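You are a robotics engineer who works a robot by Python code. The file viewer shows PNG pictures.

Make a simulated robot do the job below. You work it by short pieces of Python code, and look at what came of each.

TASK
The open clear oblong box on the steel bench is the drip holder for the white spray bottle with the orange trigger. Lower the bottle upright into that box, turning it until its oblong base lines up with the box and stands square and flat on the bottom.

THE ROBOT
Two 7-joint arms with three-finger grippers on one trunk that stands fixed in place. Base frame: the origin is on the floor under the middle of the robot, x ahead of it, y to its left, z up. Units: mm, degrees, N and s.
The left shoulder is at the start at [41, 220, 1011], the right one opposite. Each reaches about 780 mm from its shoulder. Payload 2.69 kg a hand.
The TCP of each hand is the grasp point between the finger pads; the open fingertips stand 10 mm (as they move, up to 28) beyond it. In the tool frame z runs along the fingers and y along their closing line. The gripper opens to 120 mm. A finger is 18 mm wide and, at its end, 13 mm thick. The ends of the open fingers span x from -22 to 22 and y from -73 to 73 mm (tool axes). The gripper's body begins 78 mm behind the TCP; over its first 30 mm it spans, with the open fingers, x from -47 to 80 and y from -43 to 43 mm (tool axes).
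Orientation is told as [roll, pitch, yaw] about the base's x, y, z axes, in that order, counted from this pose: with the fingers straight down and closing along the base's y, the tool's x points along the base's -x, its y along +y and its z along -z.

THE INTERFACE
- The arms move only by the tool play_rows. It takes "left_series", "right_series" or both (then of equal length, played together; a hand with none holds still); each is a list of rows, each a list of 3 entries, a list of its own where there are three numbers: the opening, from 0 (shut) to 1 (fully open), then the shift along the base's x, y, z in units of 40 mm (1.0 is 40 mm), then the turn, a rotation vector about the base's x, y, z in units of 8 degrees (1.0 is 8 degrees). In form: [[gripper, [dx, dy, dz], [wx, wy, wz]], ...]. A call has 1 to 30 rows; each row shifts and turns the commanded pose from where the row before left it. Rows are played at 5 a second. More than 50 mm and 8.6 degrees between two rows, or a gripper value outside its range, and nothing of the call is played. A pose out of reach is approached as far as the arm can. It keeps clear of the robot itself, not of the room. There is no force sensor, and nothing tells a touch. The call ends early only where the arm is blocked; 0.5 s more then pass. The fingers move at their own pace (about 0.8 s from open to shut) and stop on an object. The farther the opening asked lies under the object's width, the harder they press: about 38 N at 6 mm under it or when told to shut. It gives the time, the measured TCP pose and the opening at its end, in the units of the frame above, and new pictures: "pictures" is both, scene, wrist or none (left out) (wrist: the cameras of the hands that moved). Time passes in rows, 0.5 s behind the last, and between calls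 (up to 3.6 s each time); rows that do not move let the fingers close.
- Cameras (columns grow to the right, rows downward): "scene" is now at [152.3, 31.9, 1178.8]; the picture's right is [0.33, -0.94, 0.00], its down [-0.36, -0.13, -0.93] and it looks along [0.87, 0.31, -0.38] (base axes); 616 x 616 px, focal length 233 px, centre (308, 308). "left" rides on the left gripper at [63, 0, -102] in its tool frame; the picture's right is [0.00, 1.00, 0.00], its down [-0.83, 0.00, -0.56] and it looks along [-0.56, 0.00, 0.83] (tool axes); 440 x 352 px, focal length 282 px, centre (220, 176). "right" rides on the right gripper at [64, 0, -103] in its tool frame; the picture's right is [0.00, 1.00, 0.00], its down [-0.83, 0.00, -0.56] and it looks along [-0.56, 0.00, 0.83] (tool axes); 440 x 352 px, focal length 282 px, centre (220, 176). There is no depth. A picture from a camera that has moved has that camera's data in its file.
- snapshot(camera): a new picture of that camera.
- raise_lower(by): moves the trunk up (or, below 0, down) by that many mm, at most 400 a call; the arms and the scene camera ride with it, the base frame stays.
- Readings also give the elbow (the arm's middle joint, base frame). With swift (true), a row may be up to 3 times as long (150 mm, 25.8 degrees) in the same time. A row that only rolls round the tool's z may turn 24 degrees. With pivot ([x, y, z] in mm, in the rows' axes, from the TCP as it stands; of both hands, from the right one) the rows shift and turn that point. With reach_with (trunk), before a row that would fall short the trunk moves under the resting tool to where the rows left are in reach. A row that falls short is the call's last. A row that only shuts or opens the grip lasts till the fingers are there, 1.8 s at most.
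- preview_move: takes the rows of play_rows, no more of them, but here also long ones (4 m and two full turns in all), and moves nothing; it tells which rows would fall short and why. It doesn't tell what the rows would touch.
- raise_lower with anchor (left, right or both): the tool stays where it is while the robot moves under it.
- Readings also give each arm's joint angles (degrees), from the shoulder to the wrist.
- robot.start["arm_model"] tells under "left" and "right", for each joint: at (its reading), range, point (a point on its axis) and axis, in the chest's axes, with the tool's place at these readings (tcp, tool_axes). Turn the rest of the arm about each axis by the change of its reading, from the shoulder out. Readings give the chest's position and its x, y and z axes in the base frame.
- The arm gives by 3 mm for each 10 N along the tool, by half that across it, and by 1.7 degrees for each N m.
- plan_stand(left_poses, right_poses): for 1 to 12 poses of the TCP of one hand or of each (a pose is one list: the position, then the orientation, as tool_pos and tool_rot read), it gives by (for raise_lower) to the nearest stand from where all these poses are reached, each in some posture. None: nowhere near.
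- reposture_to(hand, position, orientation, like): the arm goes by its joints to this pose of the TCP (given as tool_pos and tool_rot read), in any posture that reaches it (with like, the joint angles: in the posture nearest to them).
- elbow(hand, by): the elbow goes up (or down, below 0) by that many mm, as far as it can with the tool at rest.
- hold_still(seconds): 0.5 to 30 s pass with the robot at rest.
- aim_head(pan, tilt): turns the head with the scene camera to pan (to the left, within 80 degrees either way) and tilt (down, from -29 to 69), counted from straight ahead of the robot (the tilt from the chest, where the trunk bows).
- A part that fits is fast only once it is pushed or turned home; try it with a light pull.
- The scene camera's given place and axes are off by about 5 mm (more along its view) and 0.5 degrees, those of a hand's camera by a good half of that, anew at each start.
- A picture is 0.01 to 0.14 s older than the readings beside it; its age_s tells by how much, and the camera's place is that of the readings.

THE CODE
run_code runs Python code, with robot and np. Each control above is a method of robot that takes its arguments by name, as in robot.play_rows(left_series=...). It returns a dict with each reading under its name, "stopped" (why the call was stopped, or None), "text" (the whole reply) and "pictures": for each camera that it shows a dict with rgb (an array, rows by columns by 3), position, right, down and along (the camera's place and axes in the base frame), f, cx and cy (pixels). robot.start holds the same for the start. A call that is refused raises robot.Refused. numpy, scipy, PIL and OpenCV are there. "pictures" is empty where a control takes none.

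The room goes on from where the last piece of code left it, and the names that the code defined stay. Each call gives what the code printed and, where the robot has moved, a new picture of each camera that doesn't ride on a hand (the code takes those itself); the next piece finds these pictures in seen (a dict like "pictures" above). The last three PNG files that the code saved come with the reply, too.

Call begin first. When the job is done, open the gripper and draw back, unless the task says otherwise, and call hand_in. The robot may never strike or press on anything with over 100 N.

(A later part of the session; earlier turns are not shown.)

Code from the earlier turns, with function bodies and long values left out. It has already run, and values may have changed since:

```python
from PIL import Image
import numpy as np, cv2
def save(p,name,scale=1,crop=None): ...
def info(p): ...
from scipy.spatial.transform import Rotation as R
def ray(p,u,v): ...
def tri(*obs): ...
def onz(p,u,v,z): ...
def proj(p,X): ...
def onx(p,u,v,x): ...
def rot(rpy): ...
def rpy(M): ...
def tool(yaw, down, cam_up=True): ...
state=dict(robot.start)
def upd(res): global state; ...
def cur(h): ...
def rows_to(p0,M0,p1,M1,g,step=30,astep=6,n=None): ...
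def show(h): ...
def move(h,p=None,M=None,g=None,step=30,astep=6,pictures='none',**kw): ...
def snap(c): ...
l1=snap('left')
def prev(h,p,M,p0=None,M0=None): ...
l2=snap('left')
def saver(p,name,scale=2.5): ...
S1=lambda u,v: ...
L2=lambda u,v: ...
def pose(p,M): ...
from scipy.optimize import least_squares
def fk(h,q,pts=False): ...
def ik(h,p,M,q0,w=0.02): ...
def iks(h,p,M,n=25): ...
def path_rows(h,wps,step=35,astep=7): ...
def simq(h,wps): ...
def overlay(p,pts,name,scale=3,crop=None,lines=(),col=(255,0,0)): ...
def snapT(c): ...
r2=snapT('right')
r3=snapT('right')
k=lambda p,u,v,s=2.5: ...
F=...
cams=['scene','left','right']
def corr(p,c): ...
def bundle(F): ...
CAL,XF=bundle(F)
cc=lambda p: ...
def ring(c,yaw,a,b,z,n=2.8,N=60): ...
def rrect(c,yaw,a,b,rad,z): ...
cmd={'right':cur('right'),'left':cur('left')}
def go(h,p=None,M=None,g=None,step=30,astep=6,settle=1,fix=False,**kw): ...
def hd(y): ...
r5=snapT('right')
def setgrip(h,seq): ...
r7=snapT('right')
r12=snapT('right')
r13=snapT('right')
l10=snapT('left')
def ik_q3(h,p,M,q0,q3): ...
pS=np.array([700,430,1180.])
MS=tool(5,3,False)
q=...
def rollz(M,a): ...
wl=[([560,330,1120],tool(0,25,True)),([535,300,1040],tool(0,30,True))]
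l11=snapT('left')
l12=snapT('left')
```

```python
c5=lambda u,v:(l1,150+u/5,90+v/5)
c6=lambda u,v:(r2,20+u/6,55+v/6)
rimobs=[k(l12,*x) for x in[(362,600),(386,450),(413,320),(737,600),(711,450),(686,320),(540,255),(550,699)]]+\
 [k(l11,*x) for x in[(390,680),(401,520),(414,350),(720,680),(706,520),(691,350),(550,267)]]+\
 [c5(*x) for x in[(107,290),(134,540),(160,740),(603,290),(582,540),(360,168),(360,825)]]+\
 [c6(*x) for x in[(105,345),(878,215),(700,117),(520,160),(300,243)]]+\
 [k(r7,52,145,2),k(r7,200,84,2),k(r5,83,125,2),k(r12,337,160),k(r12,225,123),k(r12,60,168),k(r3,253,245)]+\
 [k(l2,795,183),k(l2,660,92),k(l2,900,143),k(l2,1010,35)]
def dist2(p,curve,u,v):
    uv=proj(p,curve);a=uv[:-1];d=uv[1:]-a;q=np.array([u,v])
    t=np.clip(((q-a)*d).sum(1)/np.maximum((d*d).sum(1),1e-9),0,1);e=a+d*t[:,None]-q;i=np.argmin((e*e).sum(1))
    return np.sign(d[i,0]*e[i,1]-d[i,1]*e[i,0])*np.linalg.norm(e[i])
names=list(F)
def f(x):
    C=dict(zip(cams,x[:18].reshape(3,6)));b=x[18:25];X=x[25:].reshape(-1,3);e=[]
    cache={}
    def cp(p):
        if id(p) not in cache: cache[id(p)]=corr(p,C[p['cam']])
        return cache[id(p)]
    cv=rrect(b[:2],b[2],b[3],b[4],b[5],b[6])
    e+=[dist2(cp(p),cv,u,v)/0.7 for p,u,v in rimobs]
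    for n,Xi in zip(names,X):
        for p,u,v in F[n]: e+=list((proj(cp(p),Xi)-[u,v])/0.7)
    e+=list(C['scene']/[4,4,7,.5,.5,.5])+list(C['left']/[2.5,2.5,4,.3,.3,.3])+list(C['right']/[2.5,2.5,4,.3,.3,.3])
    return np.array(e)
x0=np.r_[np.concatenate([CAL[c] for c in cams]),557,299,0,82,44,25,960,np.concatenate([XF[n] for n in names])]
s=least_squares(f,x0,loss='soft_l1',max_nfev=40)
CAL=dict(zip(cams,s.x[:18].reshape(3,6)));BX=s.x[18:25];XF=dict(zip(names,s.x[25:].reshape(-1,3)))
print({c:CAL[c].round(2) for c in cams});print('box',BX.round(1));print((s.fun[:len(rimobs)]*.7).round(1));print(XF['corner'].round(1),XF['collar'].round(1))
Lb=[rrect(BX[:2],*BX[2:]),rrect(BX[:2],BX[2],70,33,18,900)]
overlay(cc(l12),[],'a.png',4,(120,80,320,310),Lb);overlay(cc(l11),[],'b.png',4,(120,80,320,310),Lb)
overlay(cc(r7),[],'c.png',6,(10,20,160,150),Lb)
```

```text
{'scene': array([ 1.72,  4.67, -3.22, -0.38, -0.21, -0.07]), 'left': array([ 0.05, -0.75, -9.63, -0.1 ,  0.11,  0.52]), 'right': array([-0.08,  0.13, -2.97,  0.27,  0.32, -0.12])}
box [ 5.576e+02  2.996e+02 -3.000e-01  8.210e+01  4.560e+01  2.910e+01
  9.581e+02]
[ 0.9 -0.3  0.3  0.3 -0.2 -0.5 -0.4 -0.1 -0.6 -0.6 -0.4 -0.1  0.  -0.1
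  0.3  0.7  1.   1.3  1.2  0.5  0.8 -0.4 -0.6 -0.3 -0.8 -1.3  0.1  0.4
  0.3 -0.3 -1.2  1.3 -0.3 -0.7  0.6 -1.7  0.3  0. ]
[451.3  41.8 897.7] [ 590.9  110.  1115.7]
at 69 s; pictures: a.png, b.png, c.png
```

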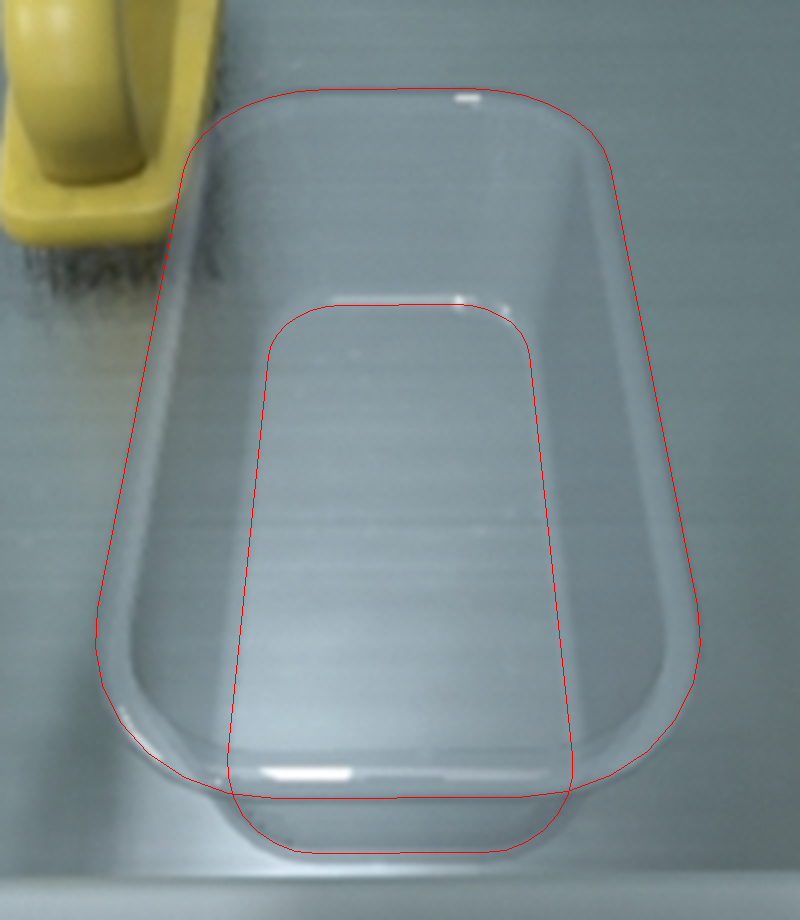

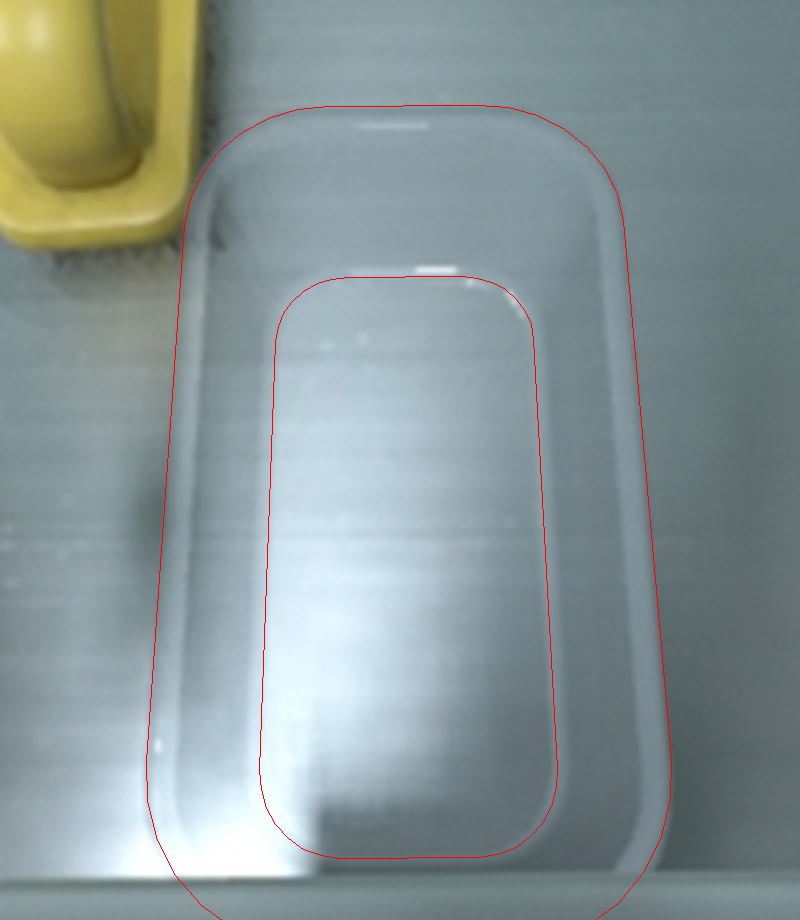

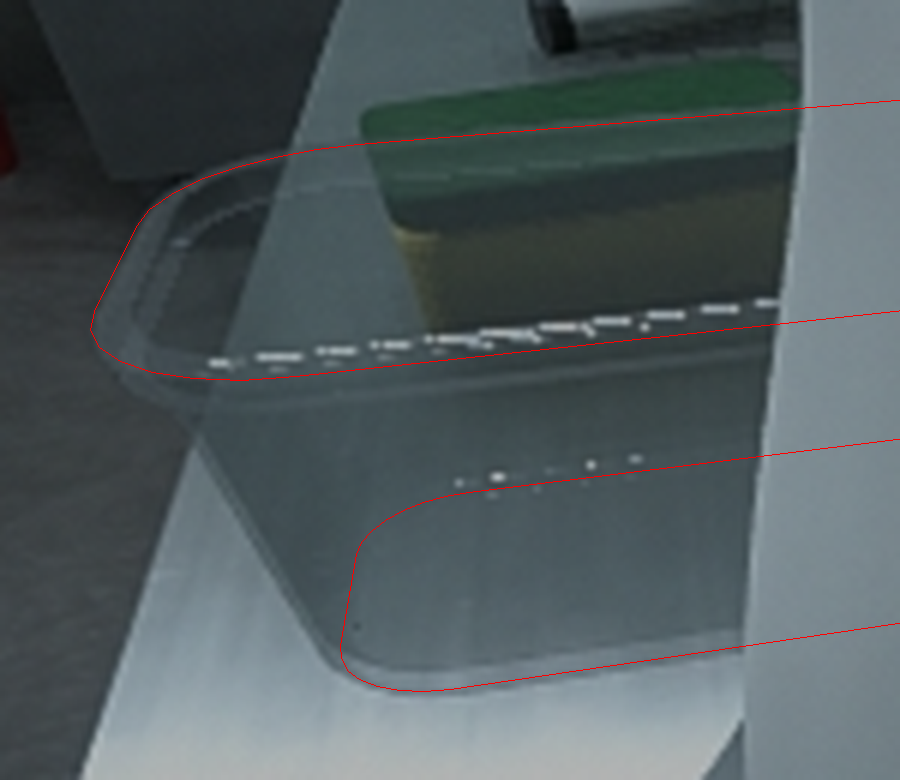

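```python
B2=np.array([588.5,120.2]);Y3=7.7
Ls=[ring(B2,Y3,53,28,z) for z in(901,1002)]+[ring(B2,Y3,13.5,13.5,1092,2)]
overlay(cc(l10),[],'a.png',3.5,(120,40,270,300),Ls);overlay(cc(r13),[],'b.png',3.5,(140,0,290,200),Ls);overlay(cc(r12),[],'c.png',3.5,(170,0,320,230),Ls)
def side(names,out):
    ims=[Image.open(n) for n in names]
    W=Image.new('RGB',(sum(i.width for i in ims),max(i.height for i in ims)));x=0
    for i in ims: W.paste(i,(x,0));x+=i.width
    W.save(out)
side(['a.png','b.png','c.png'],'w.png')
TL=17
ML=tool(Y3,TL,True);GL=np.array([*B2,990.])-5*hd(Y3)
wl=[([490,200,1020],tool(4,TL,True)),(GL-95*hd(Y3)+[0,0,15],ML),(GL-70*hd(Y3),ML),(GL,ML),(GL+[0,0,85],ML),([552,300,1075],tool(0,TL,True)),([552,300,992],tool(0,TL,True))]
simq('left',wl)
rows=path_rows('left',wl,45,8);print(len(rows),robot.preview_move(left_series=rows)['text'])
```

```text
[126.  57.  94. 139.  34.  89.  85.] 0.0 el [ 220.  447. 1055.]
[125.  32.  92. 131.  32. 106.  96.] 0.0 el [ 299.  348. 1067.]
[123.  32.  89. 127.  28. 101.  95.] 0.0 el [ 299.  352. 1057.]
[122.  32.  88. 112.  26.  88.  90.] 0.0 el [ 300.  351. 1051.]
[130.  31.  94. 107.  36.  88.  81.] 0.0 el [ 293.  345. 1093.]
[129.  70.  97. 118.  48.  62.  58.] 0.0 el [ 163.  483. 1050.]
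[119.  73.  93. 124.  32.  56.  70.] 0.0 el [ 152.  491. 1023.]
18 every row is in reach
at 69 s; pictures: scene, b.png, c.png, w.png
```

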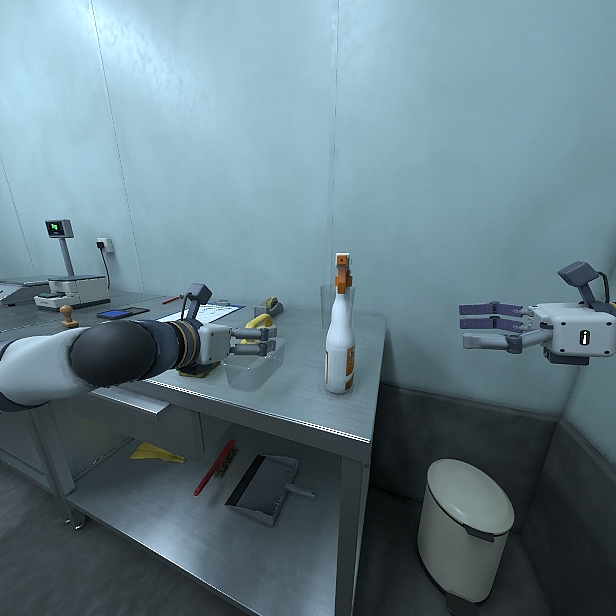

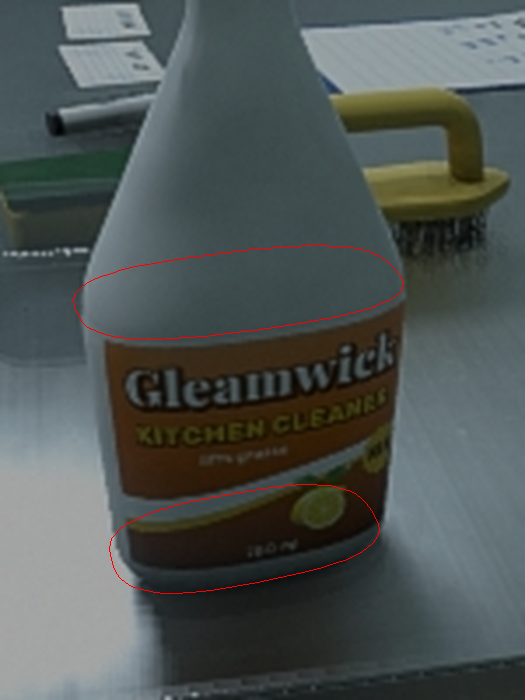

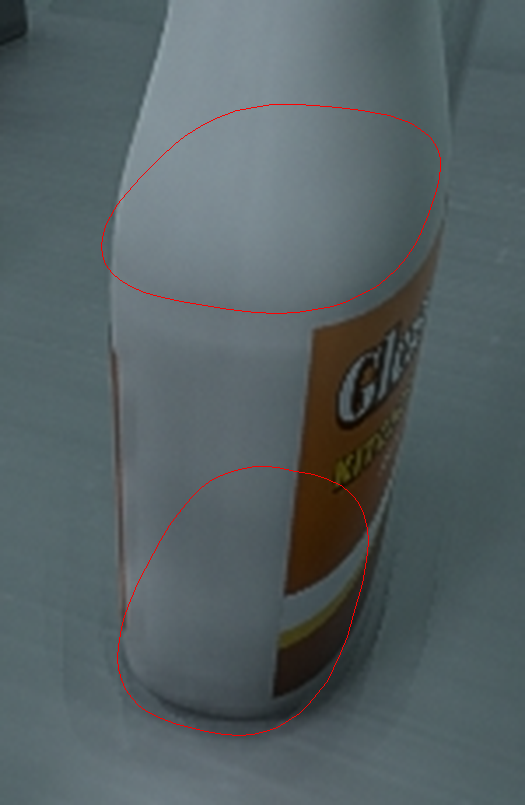

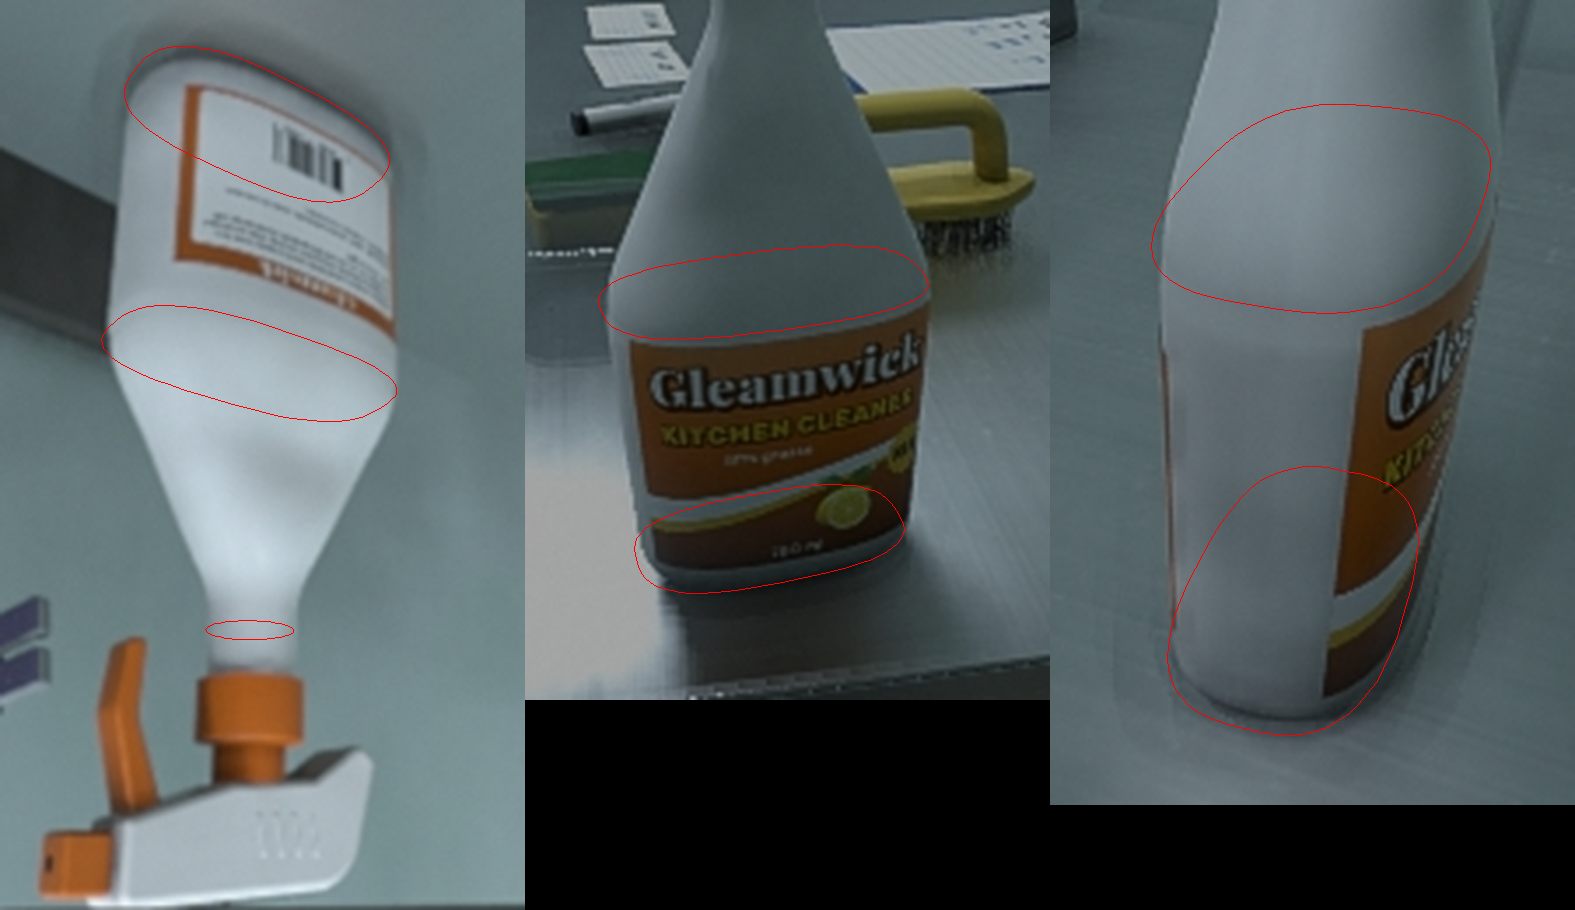

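```python
B2=np.array([590.3,119.7]);GL=np.array([*B2,990.])-5*hd(Y3)
go('left',[488,200,1022],tool(4,TL,True),step=20,settle=0)
go('left',GL-95*hd(Y3)+[0,0,15],ML,step=20,settle=2)
l13=snapT('left')
go('left',GL-65*hd(Y3),ML,step=12,settle=2)
l14=snapT('left');r14=snapT('right')
Ls=[ring(B2,Y3,52.5,28,z) for z in(901,1002)]
overlay(cc(l13),[],'a.png',2,None,Ls);overlay(cc(l14),[],'b.png',2,None,Ls);save(r14,'r.png',2)
```

```text
left [489.0, 198.7, 1022.8] [-0.8, 72.9, -176.5] w 120.1 q [119.8, 55.9, 98.8, 138.5, 32.5, 90.3, 82.7] el [221.1, 447.0, 1047.3] stopped: None
   err [ 1.  -1.3  0.8] [0.2 0.1 0.3]
left [490.1, 106.1, 1005.3] [-0.4, 72.9, -172.9] w 120.1 q [119.3, 31.2, 94.4, 130.6, 28.3, 107.3, 93.2] el [300.1, 346.3, 1055.6] stopped: None
   err [-1.1 -0.2  0.3] [ 0.1  0.1 -0.2]
left [519.1, 109.2, 991.5] [-0.4, 72.9, -172.9] w 120.1 q [117.5, 32.3, 92.0, 125.6, 24.8, 101.0, 92.0] el [300.1, 352.7, 1045.3] stopped: None
   err [-1.8 -1.1  1.5] [ 0.1  0.1 -0.2]
at 73 s; pictures: scene, a.png, b.png, r.png
```

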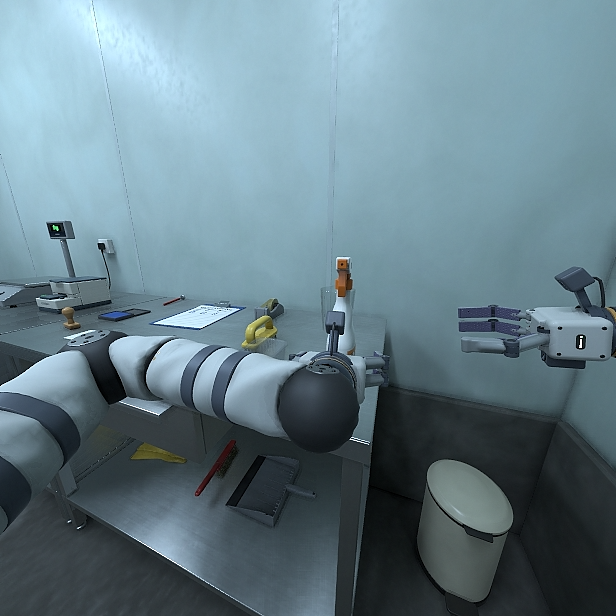

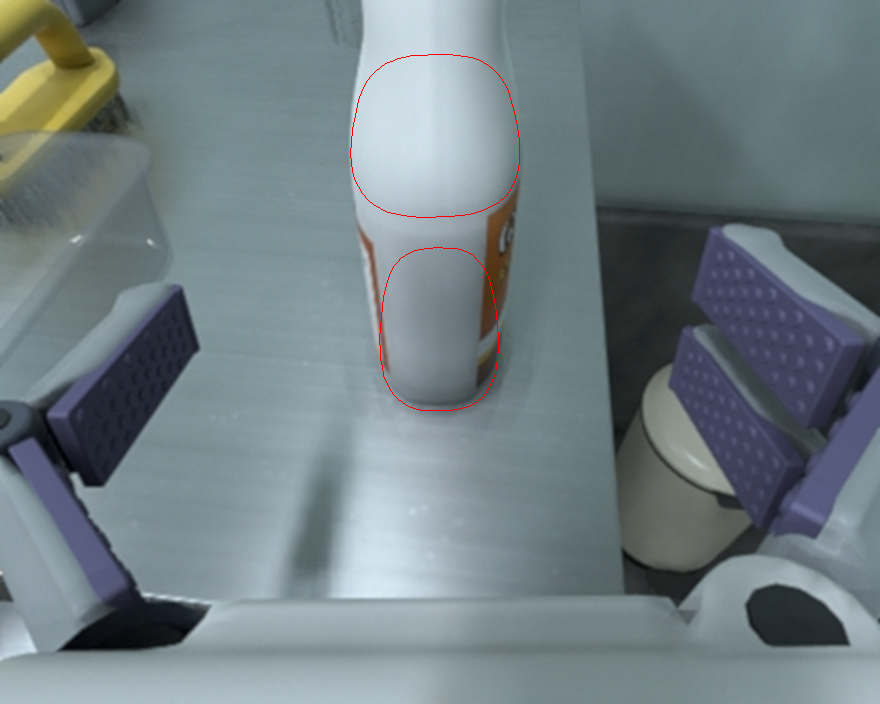

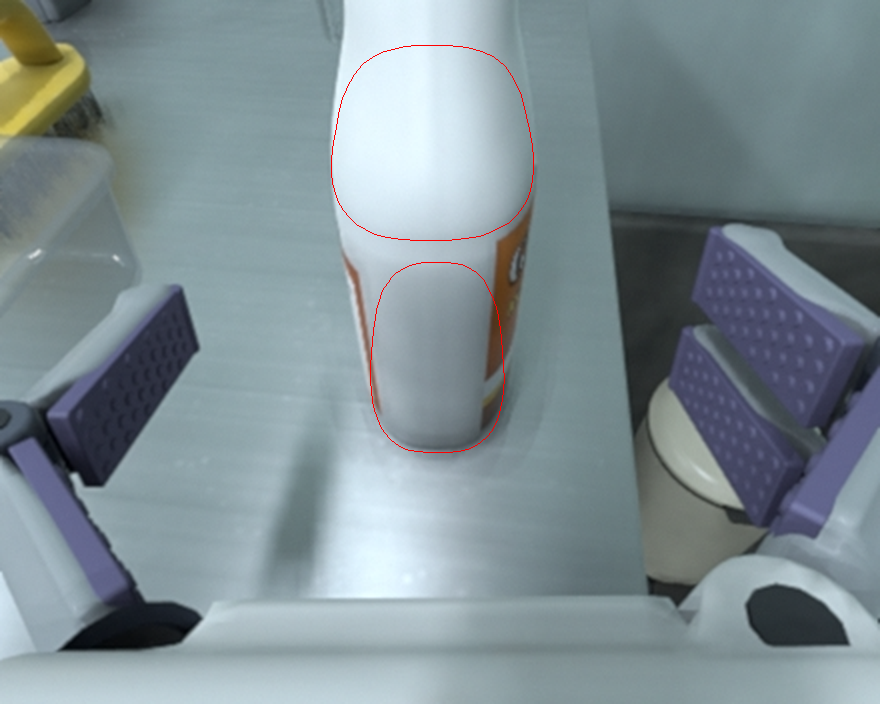

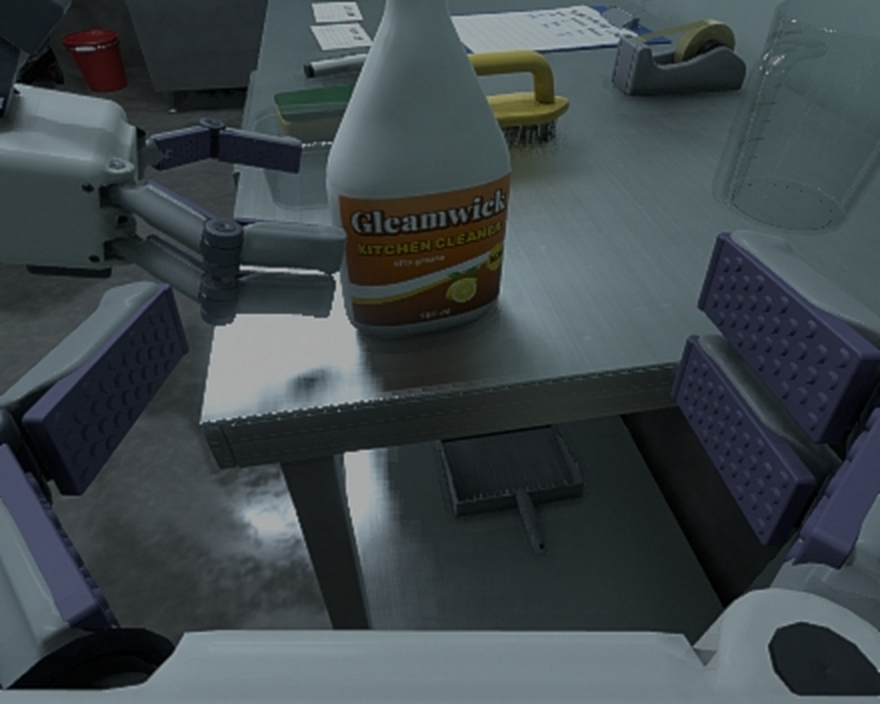

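```python
go('left',GL+[0.5,0.7,-0.5],ML,step=10,settle=2)
setgrip('left',[0.8,0.65,0.65])
l15=snapT('left');r15=snapT('right')
overlay(cc(l15),[],'a.png',2,None,Ls);save(r15,'r.png',4,(60,0,300,200))
print('gap to axis in tool frame',(cur('left')[1].T@(np.array([*B2,990])-cur('left')[0])).round(1))
```

```text
left [585.6, 119.5, 990.0] [-0.4, 72.9, -173.0] w 120.1 q [117.0, 32.1, 91.0, 111.4, 23.5, 87.7, 87.0] el [299.6, 350.7, 1041.7] stopped: None
   err [-0.2 -0.2  0.5] [ 0.1  0.1 -0.3]
left [585.6, 119.6, 990.0] [-0.4, 72.9, -173.0] w 78.2 q [117.0, 32.1, 91.0, 111.4, 23.4, 87.7, 87.0] el [299.6, 350.7, 1041.7] stopped: None
gap to axis in tool frame [1.4 0.5 4.5]
at 76 s; pictures: scene, a.png, r.png
```

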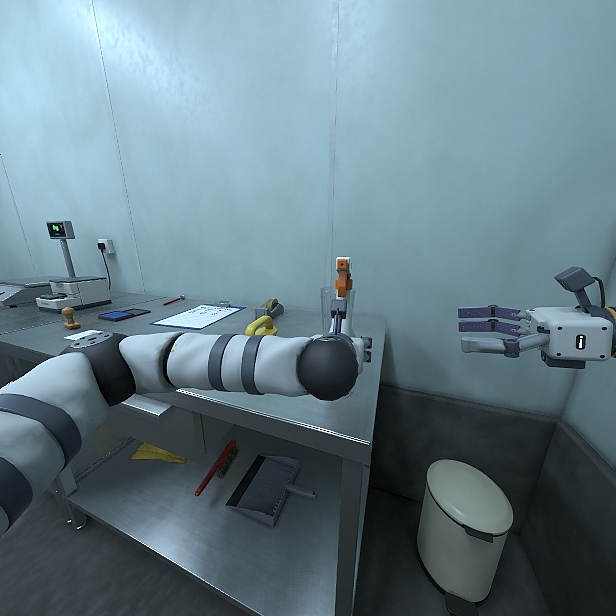

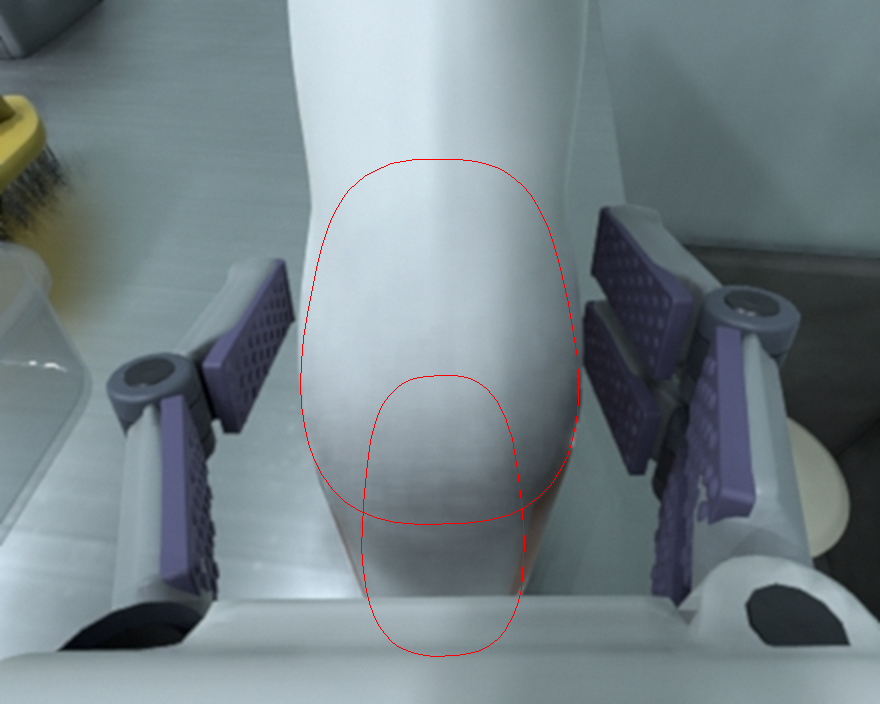

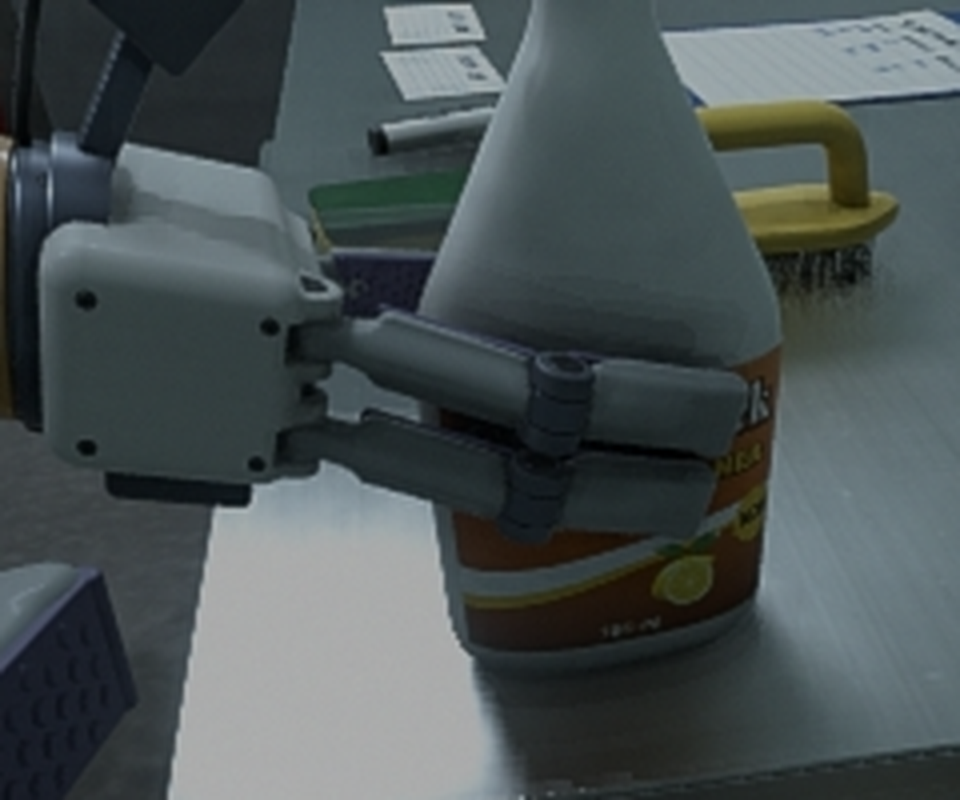

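```python
setgrip('left',[0.58,0.53,0.48,0.44,0.38,0.3,0.3])
Tg=cur('left');r16=snapT('right');l16=snapT('left')
Pc=cmd['left'][0].copy()
go('left',Pc+[0,0,20],step=6,settle=2)
r17=snapT('right');l17=snapT('left')
save(r16,'a.png',4,(130,0,290,200));save(r17,'b.png',4,(130,0,290,200));save(r15,'c.png',4,(130,0,290,200));side(['c.png','a.png','b.png'],'w.png')
save(l16,'a.png',2);save(l17,'b.png',2);side(['a.png','b.png'],'w2.png');side(['w.png'],'w.png')
```

```text
left [585.5, 119.3, 990.0] [-0.3, 73.0, -172.9] w 55.8 q [117.0, 32.1, 91.0, 111.4, 23.4, 87.7, 87.1] el [299.6, 350.7, 1041.7] stopped: None
left [585.6, 119.4, 1008.4] [-0.3, 72.8, -172.8] w 55.8 q [119.1, 31.8, 92.4, 110.7, 26.1, 88.0, 85.3] el [298.1, 351.1, 1051.2] stopped: None
   err [-0.2 -0.3 -1.1] [ 0.1  0.2 -0.2]
at 80 s; pictures: scene, b.png, w2.png, w.png
```

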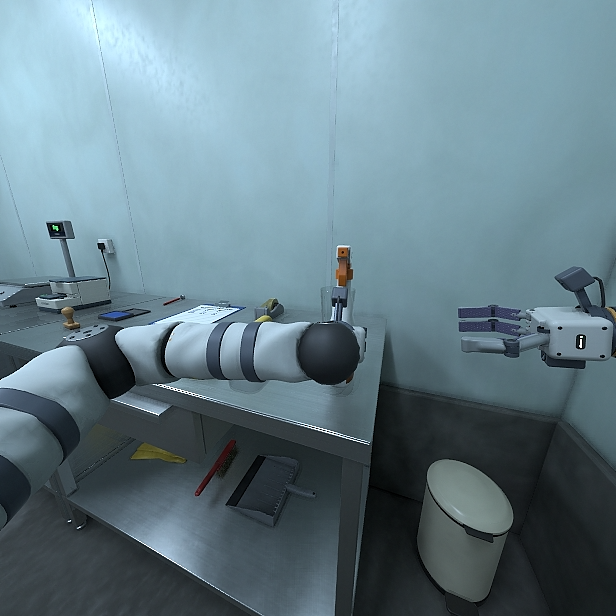

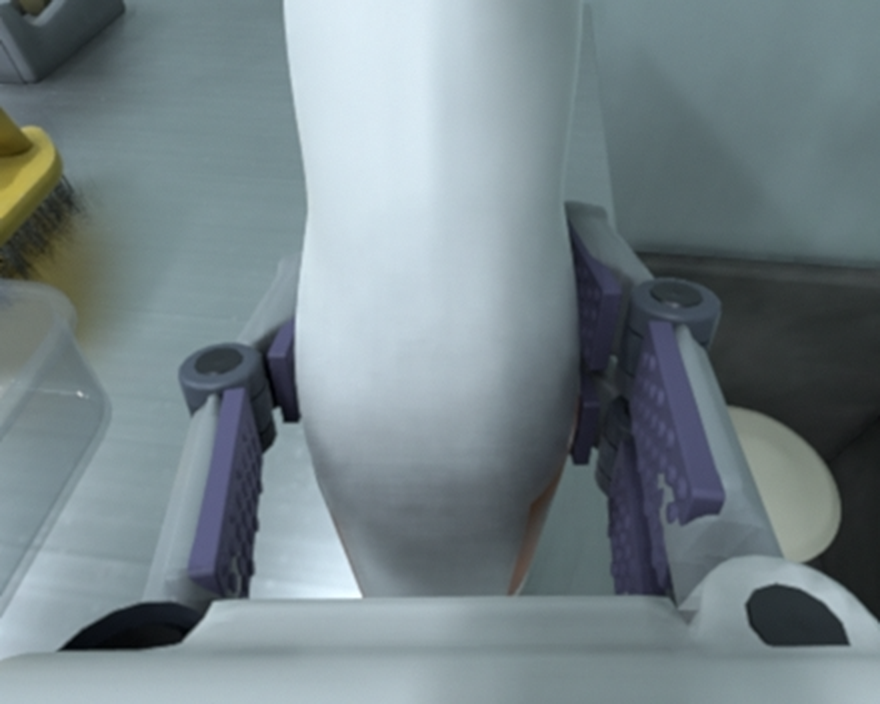

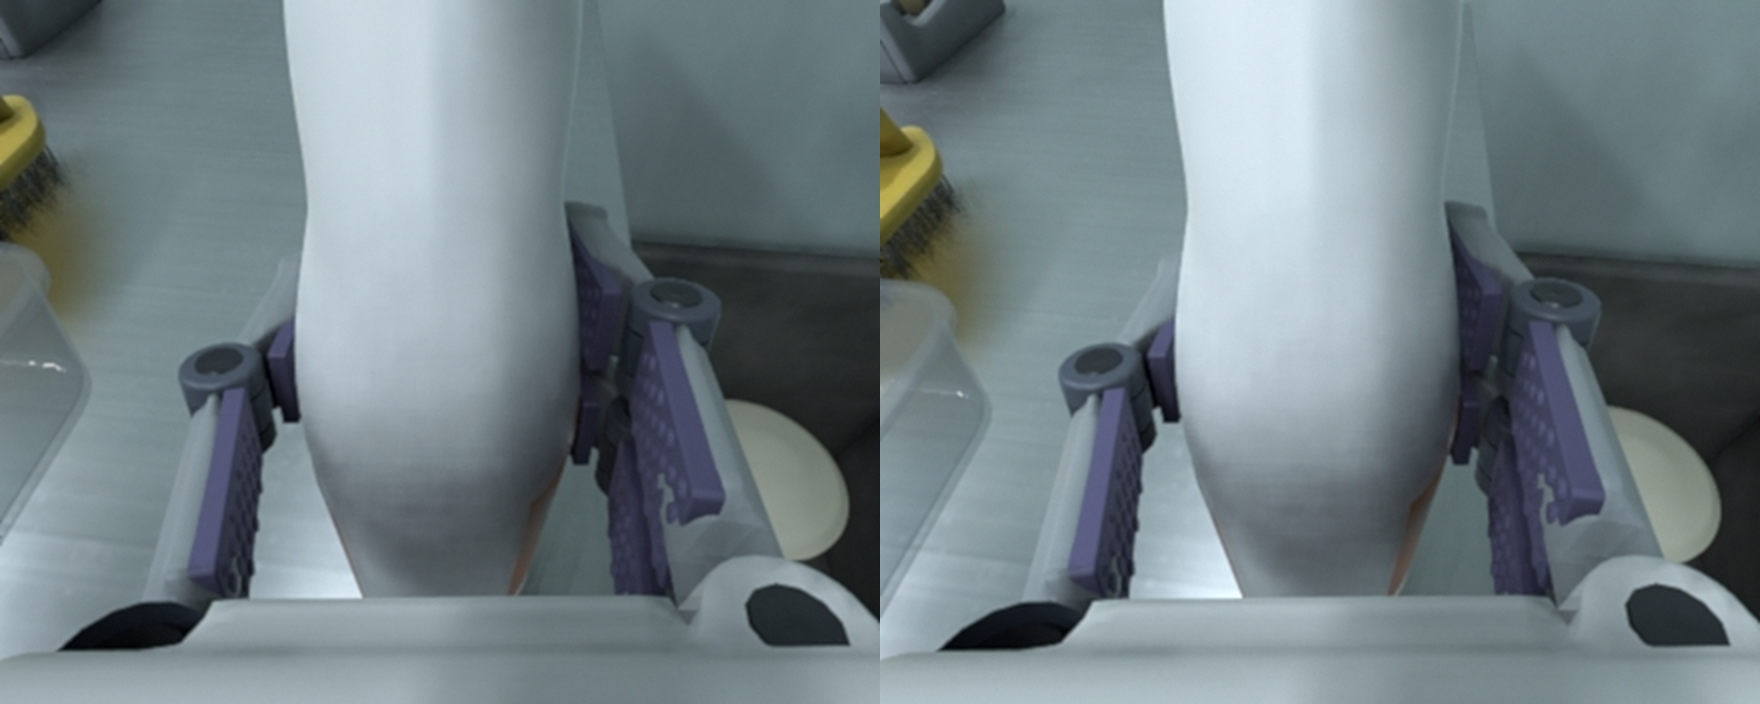

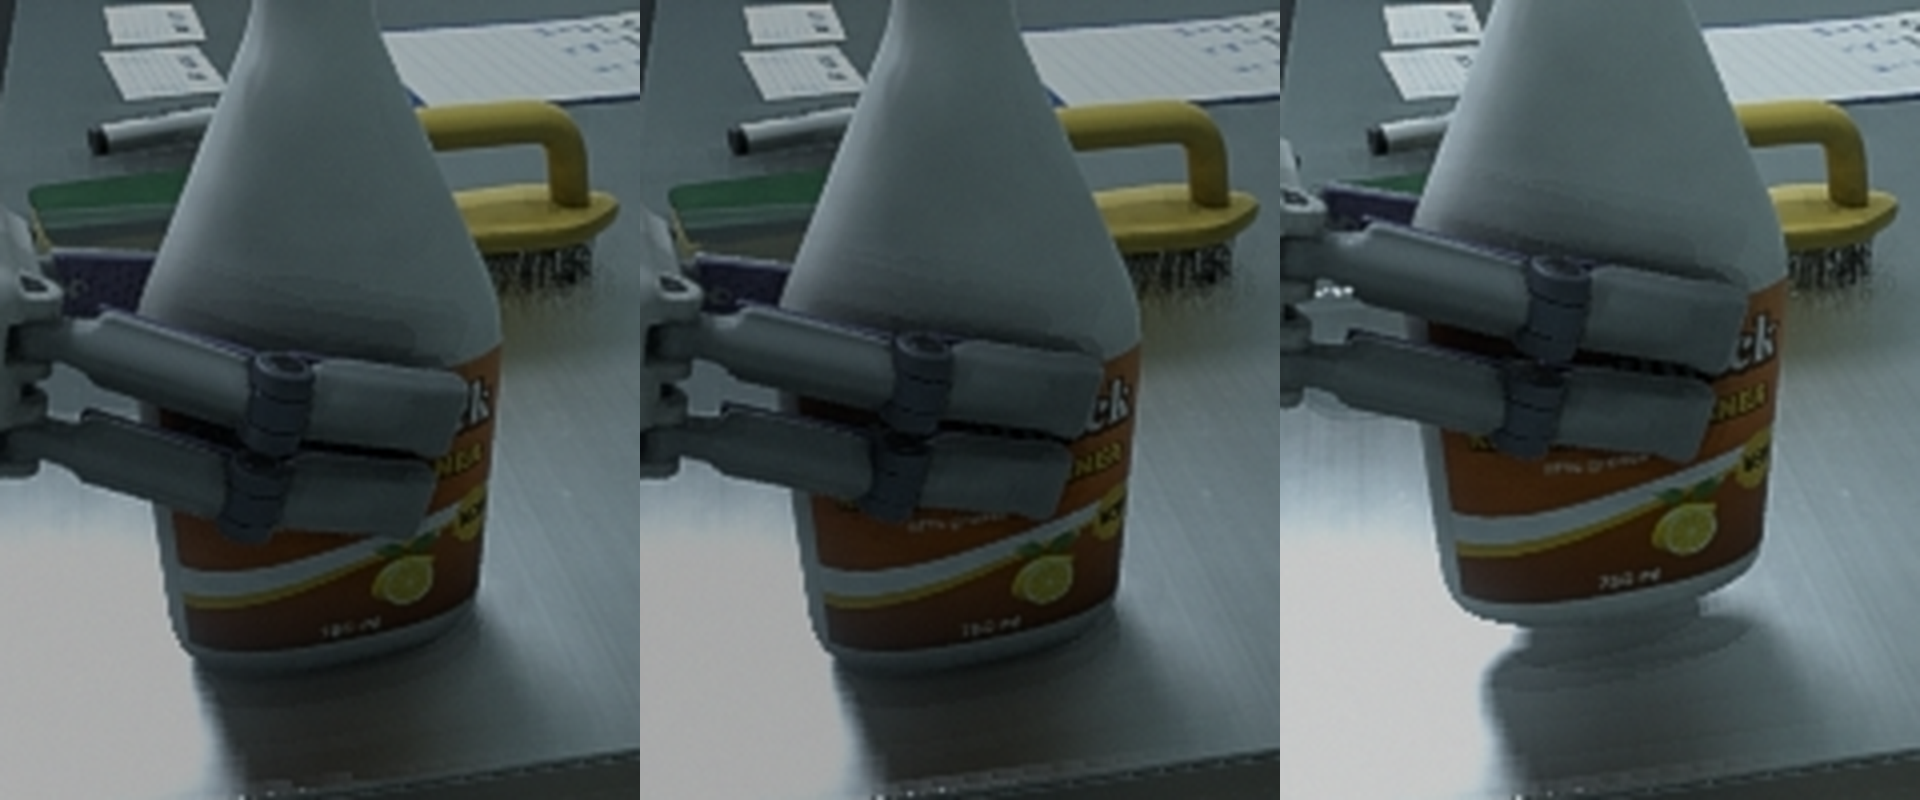

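```python
Rz=lambda a:R.from_euler('z',a,degrees=True).as_matrix()
bt=Tg[1].T@(np.array([*B2,898.])-Tg[0]);bM=Tg[1].T@Rz(Y3)
def bottle_now():
    p,M=cur('left');b=p+M@bt;Mb=M@bM
    return b,R.from_matrix(Mb).as_euler('xyz',degrees=True),Mb
def tcp_for(base,yaw):
    M=Rz(yaw)@bM.T;return np.array(base,float)-M@bt,M
go('left',Pc+[0,0,92],step=15,settle=1)
go('left',*tcp_for([BX[0],BX[1],990],BX[2]),step=18,astep=2,settle=2)
print(bottle_now()[:2])
wr=[([560,90,1010],tool(85,0,True))]
simq('right',wr);print(robot.preview_move(right_series=path_rows('right',wr))['text'])
```

```text
left [585.1, 119.4, 1080.2] [-0.6, 73.1, -173.1] w 55.8 q [126.4, 30.5, 97.0, 105.9, 34.5, 88.5, 78.6] el [295.6, 338.8, 1087.6] stopped: None
   err [-0.7 -0.3 -1.3] [ 0.2 -0.1 -0.2]
left [551.5, 300.0, 1080.8] [-0.8, 72.7, 179.1] w 55.8 q [122.6, 69.0, 102.9, 118.0, 47.8, 62.6, 56.8] el [164.2, 480.5, 1053.9] stopped: None
   err [-1.3  0.2 -1.2] [0.2 0.3 0.4]
(array([555.83204941, 300.01050018, 988.77590947]), array([0.15181465, 0.29780613, 0.17816447]))
[106.  19.  98.  61. -10. -43.  95.] 0.0 el [ 323. -289.  999.]
every row is in reach
at 84 s; pictures: scene
```

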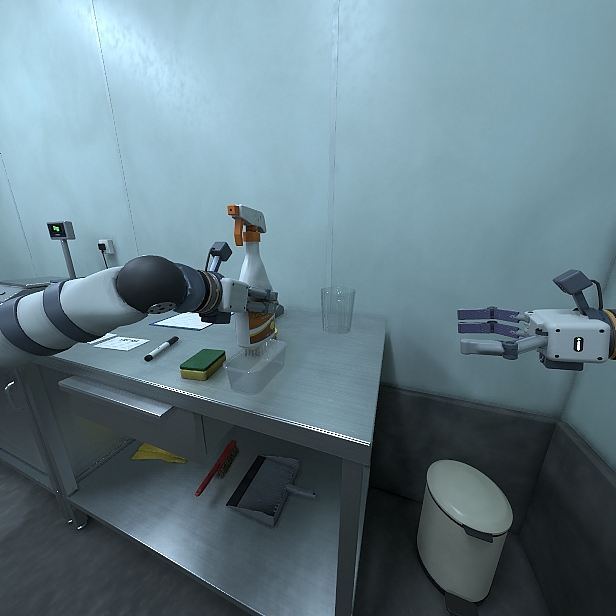

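```python
go('right',[560,120,1000],tool(85,0,True),step=25,astep=4,settle=1)
tgt=np.array([BX[0]+1,BX[1]])
go('left',*tcp_for([*tgt,966],BX[2]-0.3),step=8,settle=2)
print(bottle_now()[:2])
def check(tag):
    b,e,Mb=bottle_now()
    Ls=[ring(b[:2],e[2],52.5,28,b[2]+3),rrect(BX[:2],*BX[2:]),rrect(BX[:2],BX[2],70,33,18,900)]
    rr=snapT('right');ss=snapT('scene');ll=snapT('left')
    overlay(cc(rr),[],'a.png',3,(70,0,400,240),Ls);overlay(cc(ss),[],'b.png',7,(195,270,315,410),Ls);overlay(cc(ll),[],'c.png',2,None,Ls)
    return rr,ss,ll
c1=check(1)
```

```text
right [560.3, 121.3, 996.1] [97.5, 90.0, 2.1] w 119.9 q [105.0, 14.6, 96.6, 59.3, -9.2, -40.4, 92.5] el [323.6, -265.9, 992.0] stopped: None
   err [ 0.3  1.3 -3.9] [ 0.  -0.  -0.4]
left [553.7, 301.0, 1056.3] [-0.4, 73.0, 178.7] w 55.8 q [119.8, 70.7, 101.2, 119.5, 44.3, 59.1, 59.1] el [159.3, 486.6, 1043.5] stopped: None
   err [-0.1  1.2 -1.7] [ 0.  -0.  -0.1]
(array([558.50846951, 300.74946894, 964.29991383]), array([ 2.92352983e-02, -3.30563231e-04, -6.04369607e-01]))
at 88 s; pictures: scene, a.png, b.png, c.png
```

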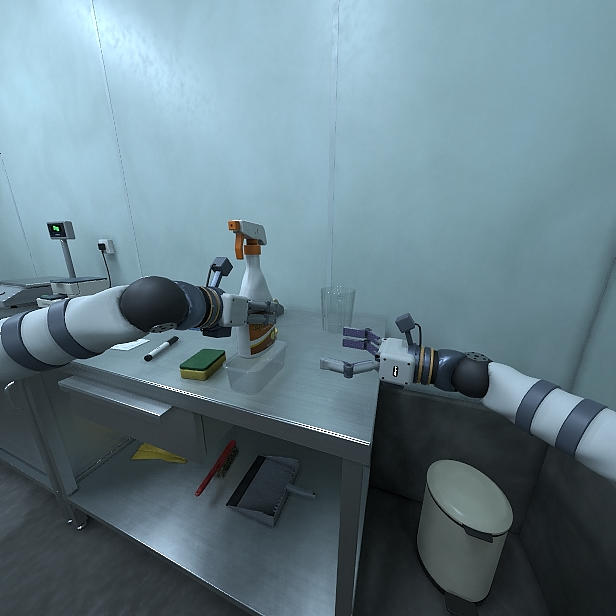

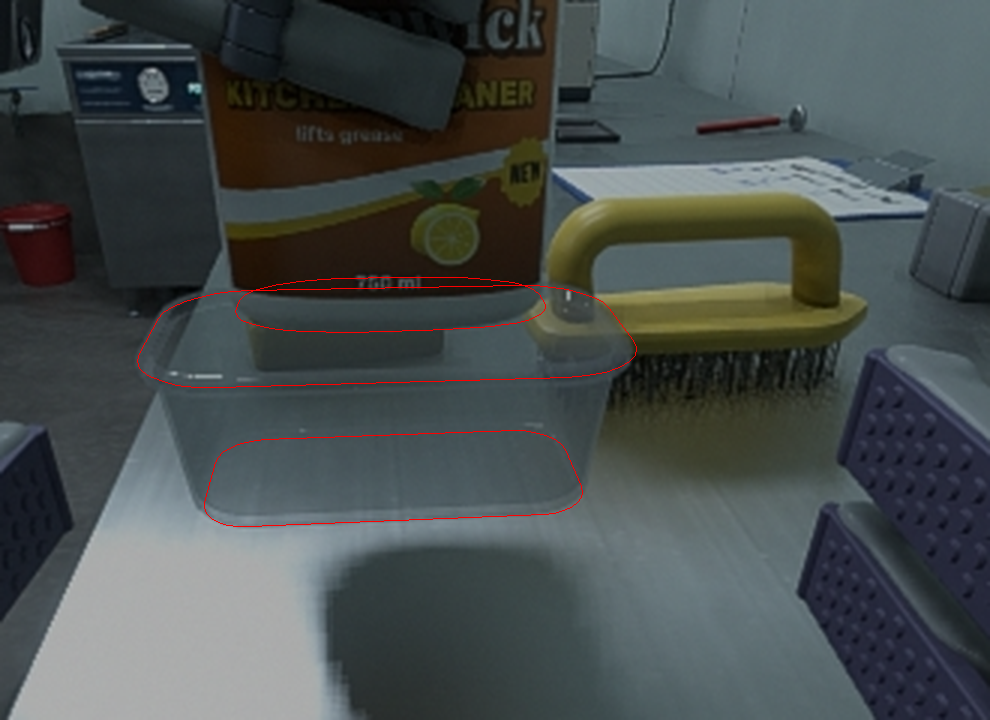

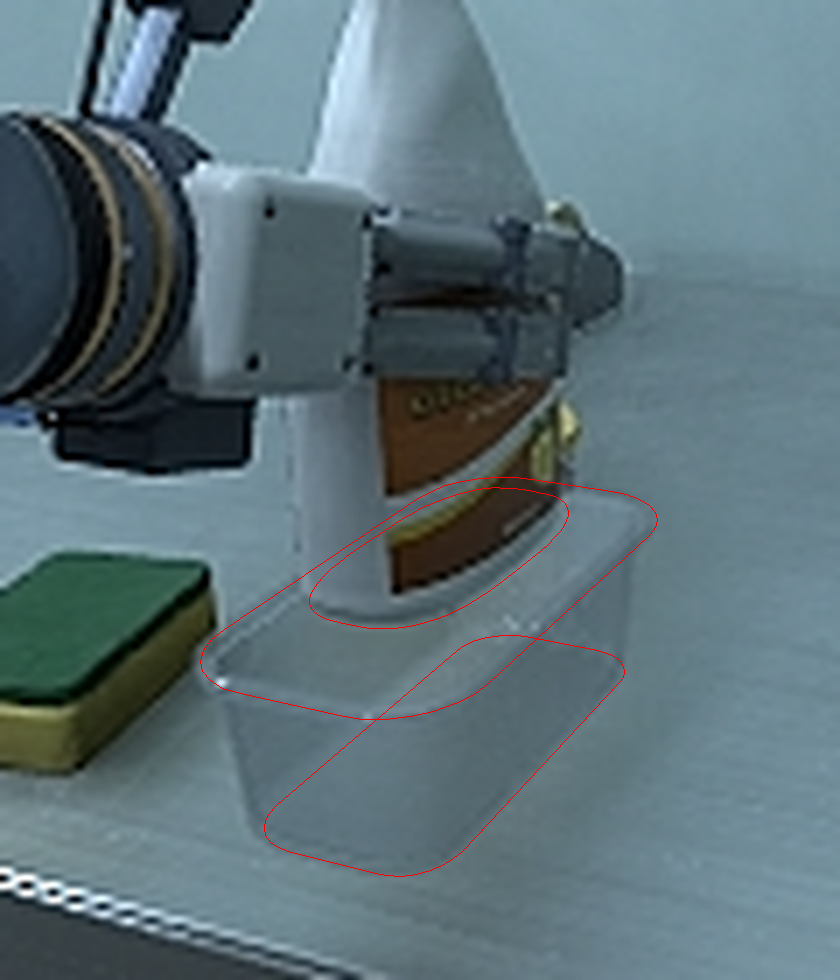

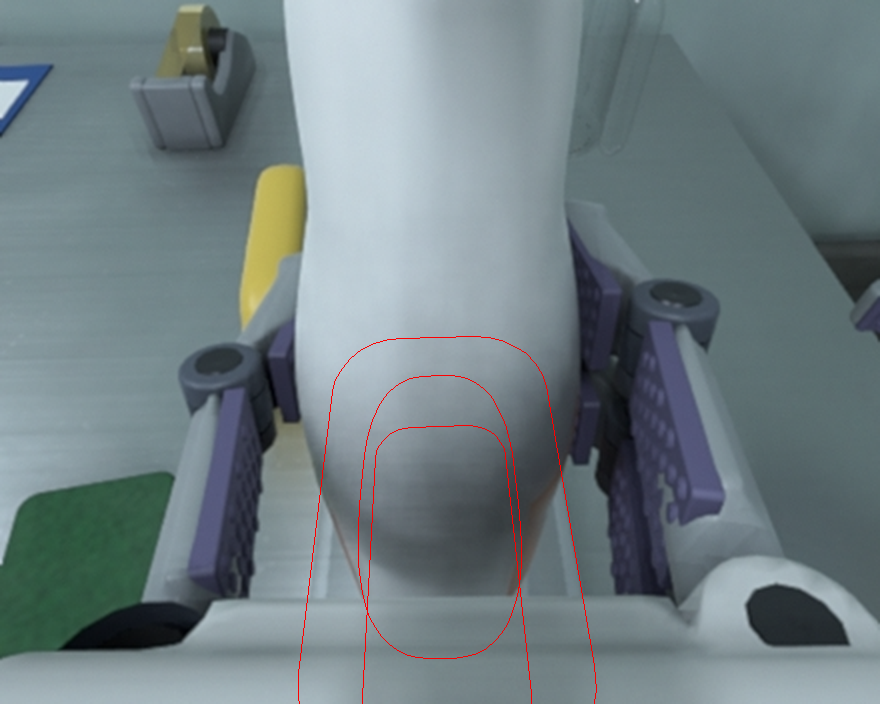

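```python
def ony(p,u,v,y):
    o,d=ray(p,u,v);return np.round(o+d*(y-o[1])/d[1],1)
for y in(275,300): print('underside corner',ony(cc(c1[0]),82.7,23,y),'fingertip',ony(cc(c1[0]),70+447/3,130/3,259))
print(ony(cc(c1[1]),195+250/7,270+466/7,280),ony(cc(c1[1]),195+150/7,270+473/7,280))
tgt=np.array([BX[0]+0.5,BX[1]-0.8])
go('left',*tcp_for([*tgt,935],BX[2]),step=6,settle=1)
go('left',*tcp_for([*tgt,912],BX[2]),step=5,settle=2)
print(bottle_now()[:2])
c2=check(2)
```

```text
underside corner [ 466.9  275.  1040.2] fingertip [ 572.9  259.  1027.5]
underside corner [ 459.  300. 1038.] fingertip [ 572.9  259.  1027.5]
[ 444.8  280.  1043.5] [ 412.1  280.  1054.4]
left [554.4, 298.7, 1026.6] [-0.3, 73.0, 179.4] w 55.8 q [116.3, 71.5, 99.0, 121.8, 38.0, 57.7, 64.0] el [155.8, 491.4, 1035.3] stopped: None
   err [ 1.1 -0.3 -0.4] [-0.  -0.   0.3]
left [553.3, 298.4, 1001.6] [-0.3, 73.0, 179.4] w 55.8 q [113.5, 72.3, 97.4, 123.1, 33.1, 56.2, 67.5] el [155.1, 489.4, 1025.4] stopped: None
   err [-0.  -0.6 -2.4] [-0.  -0.   0.3]
(array([558.11031383, 298.15325959, 909.6       ]), array([-6.83587852e-16,  0.00000000e+00,  7.32288778e-15]))
at 92 s; pictures: scene, a.png, b.png, c.png
```

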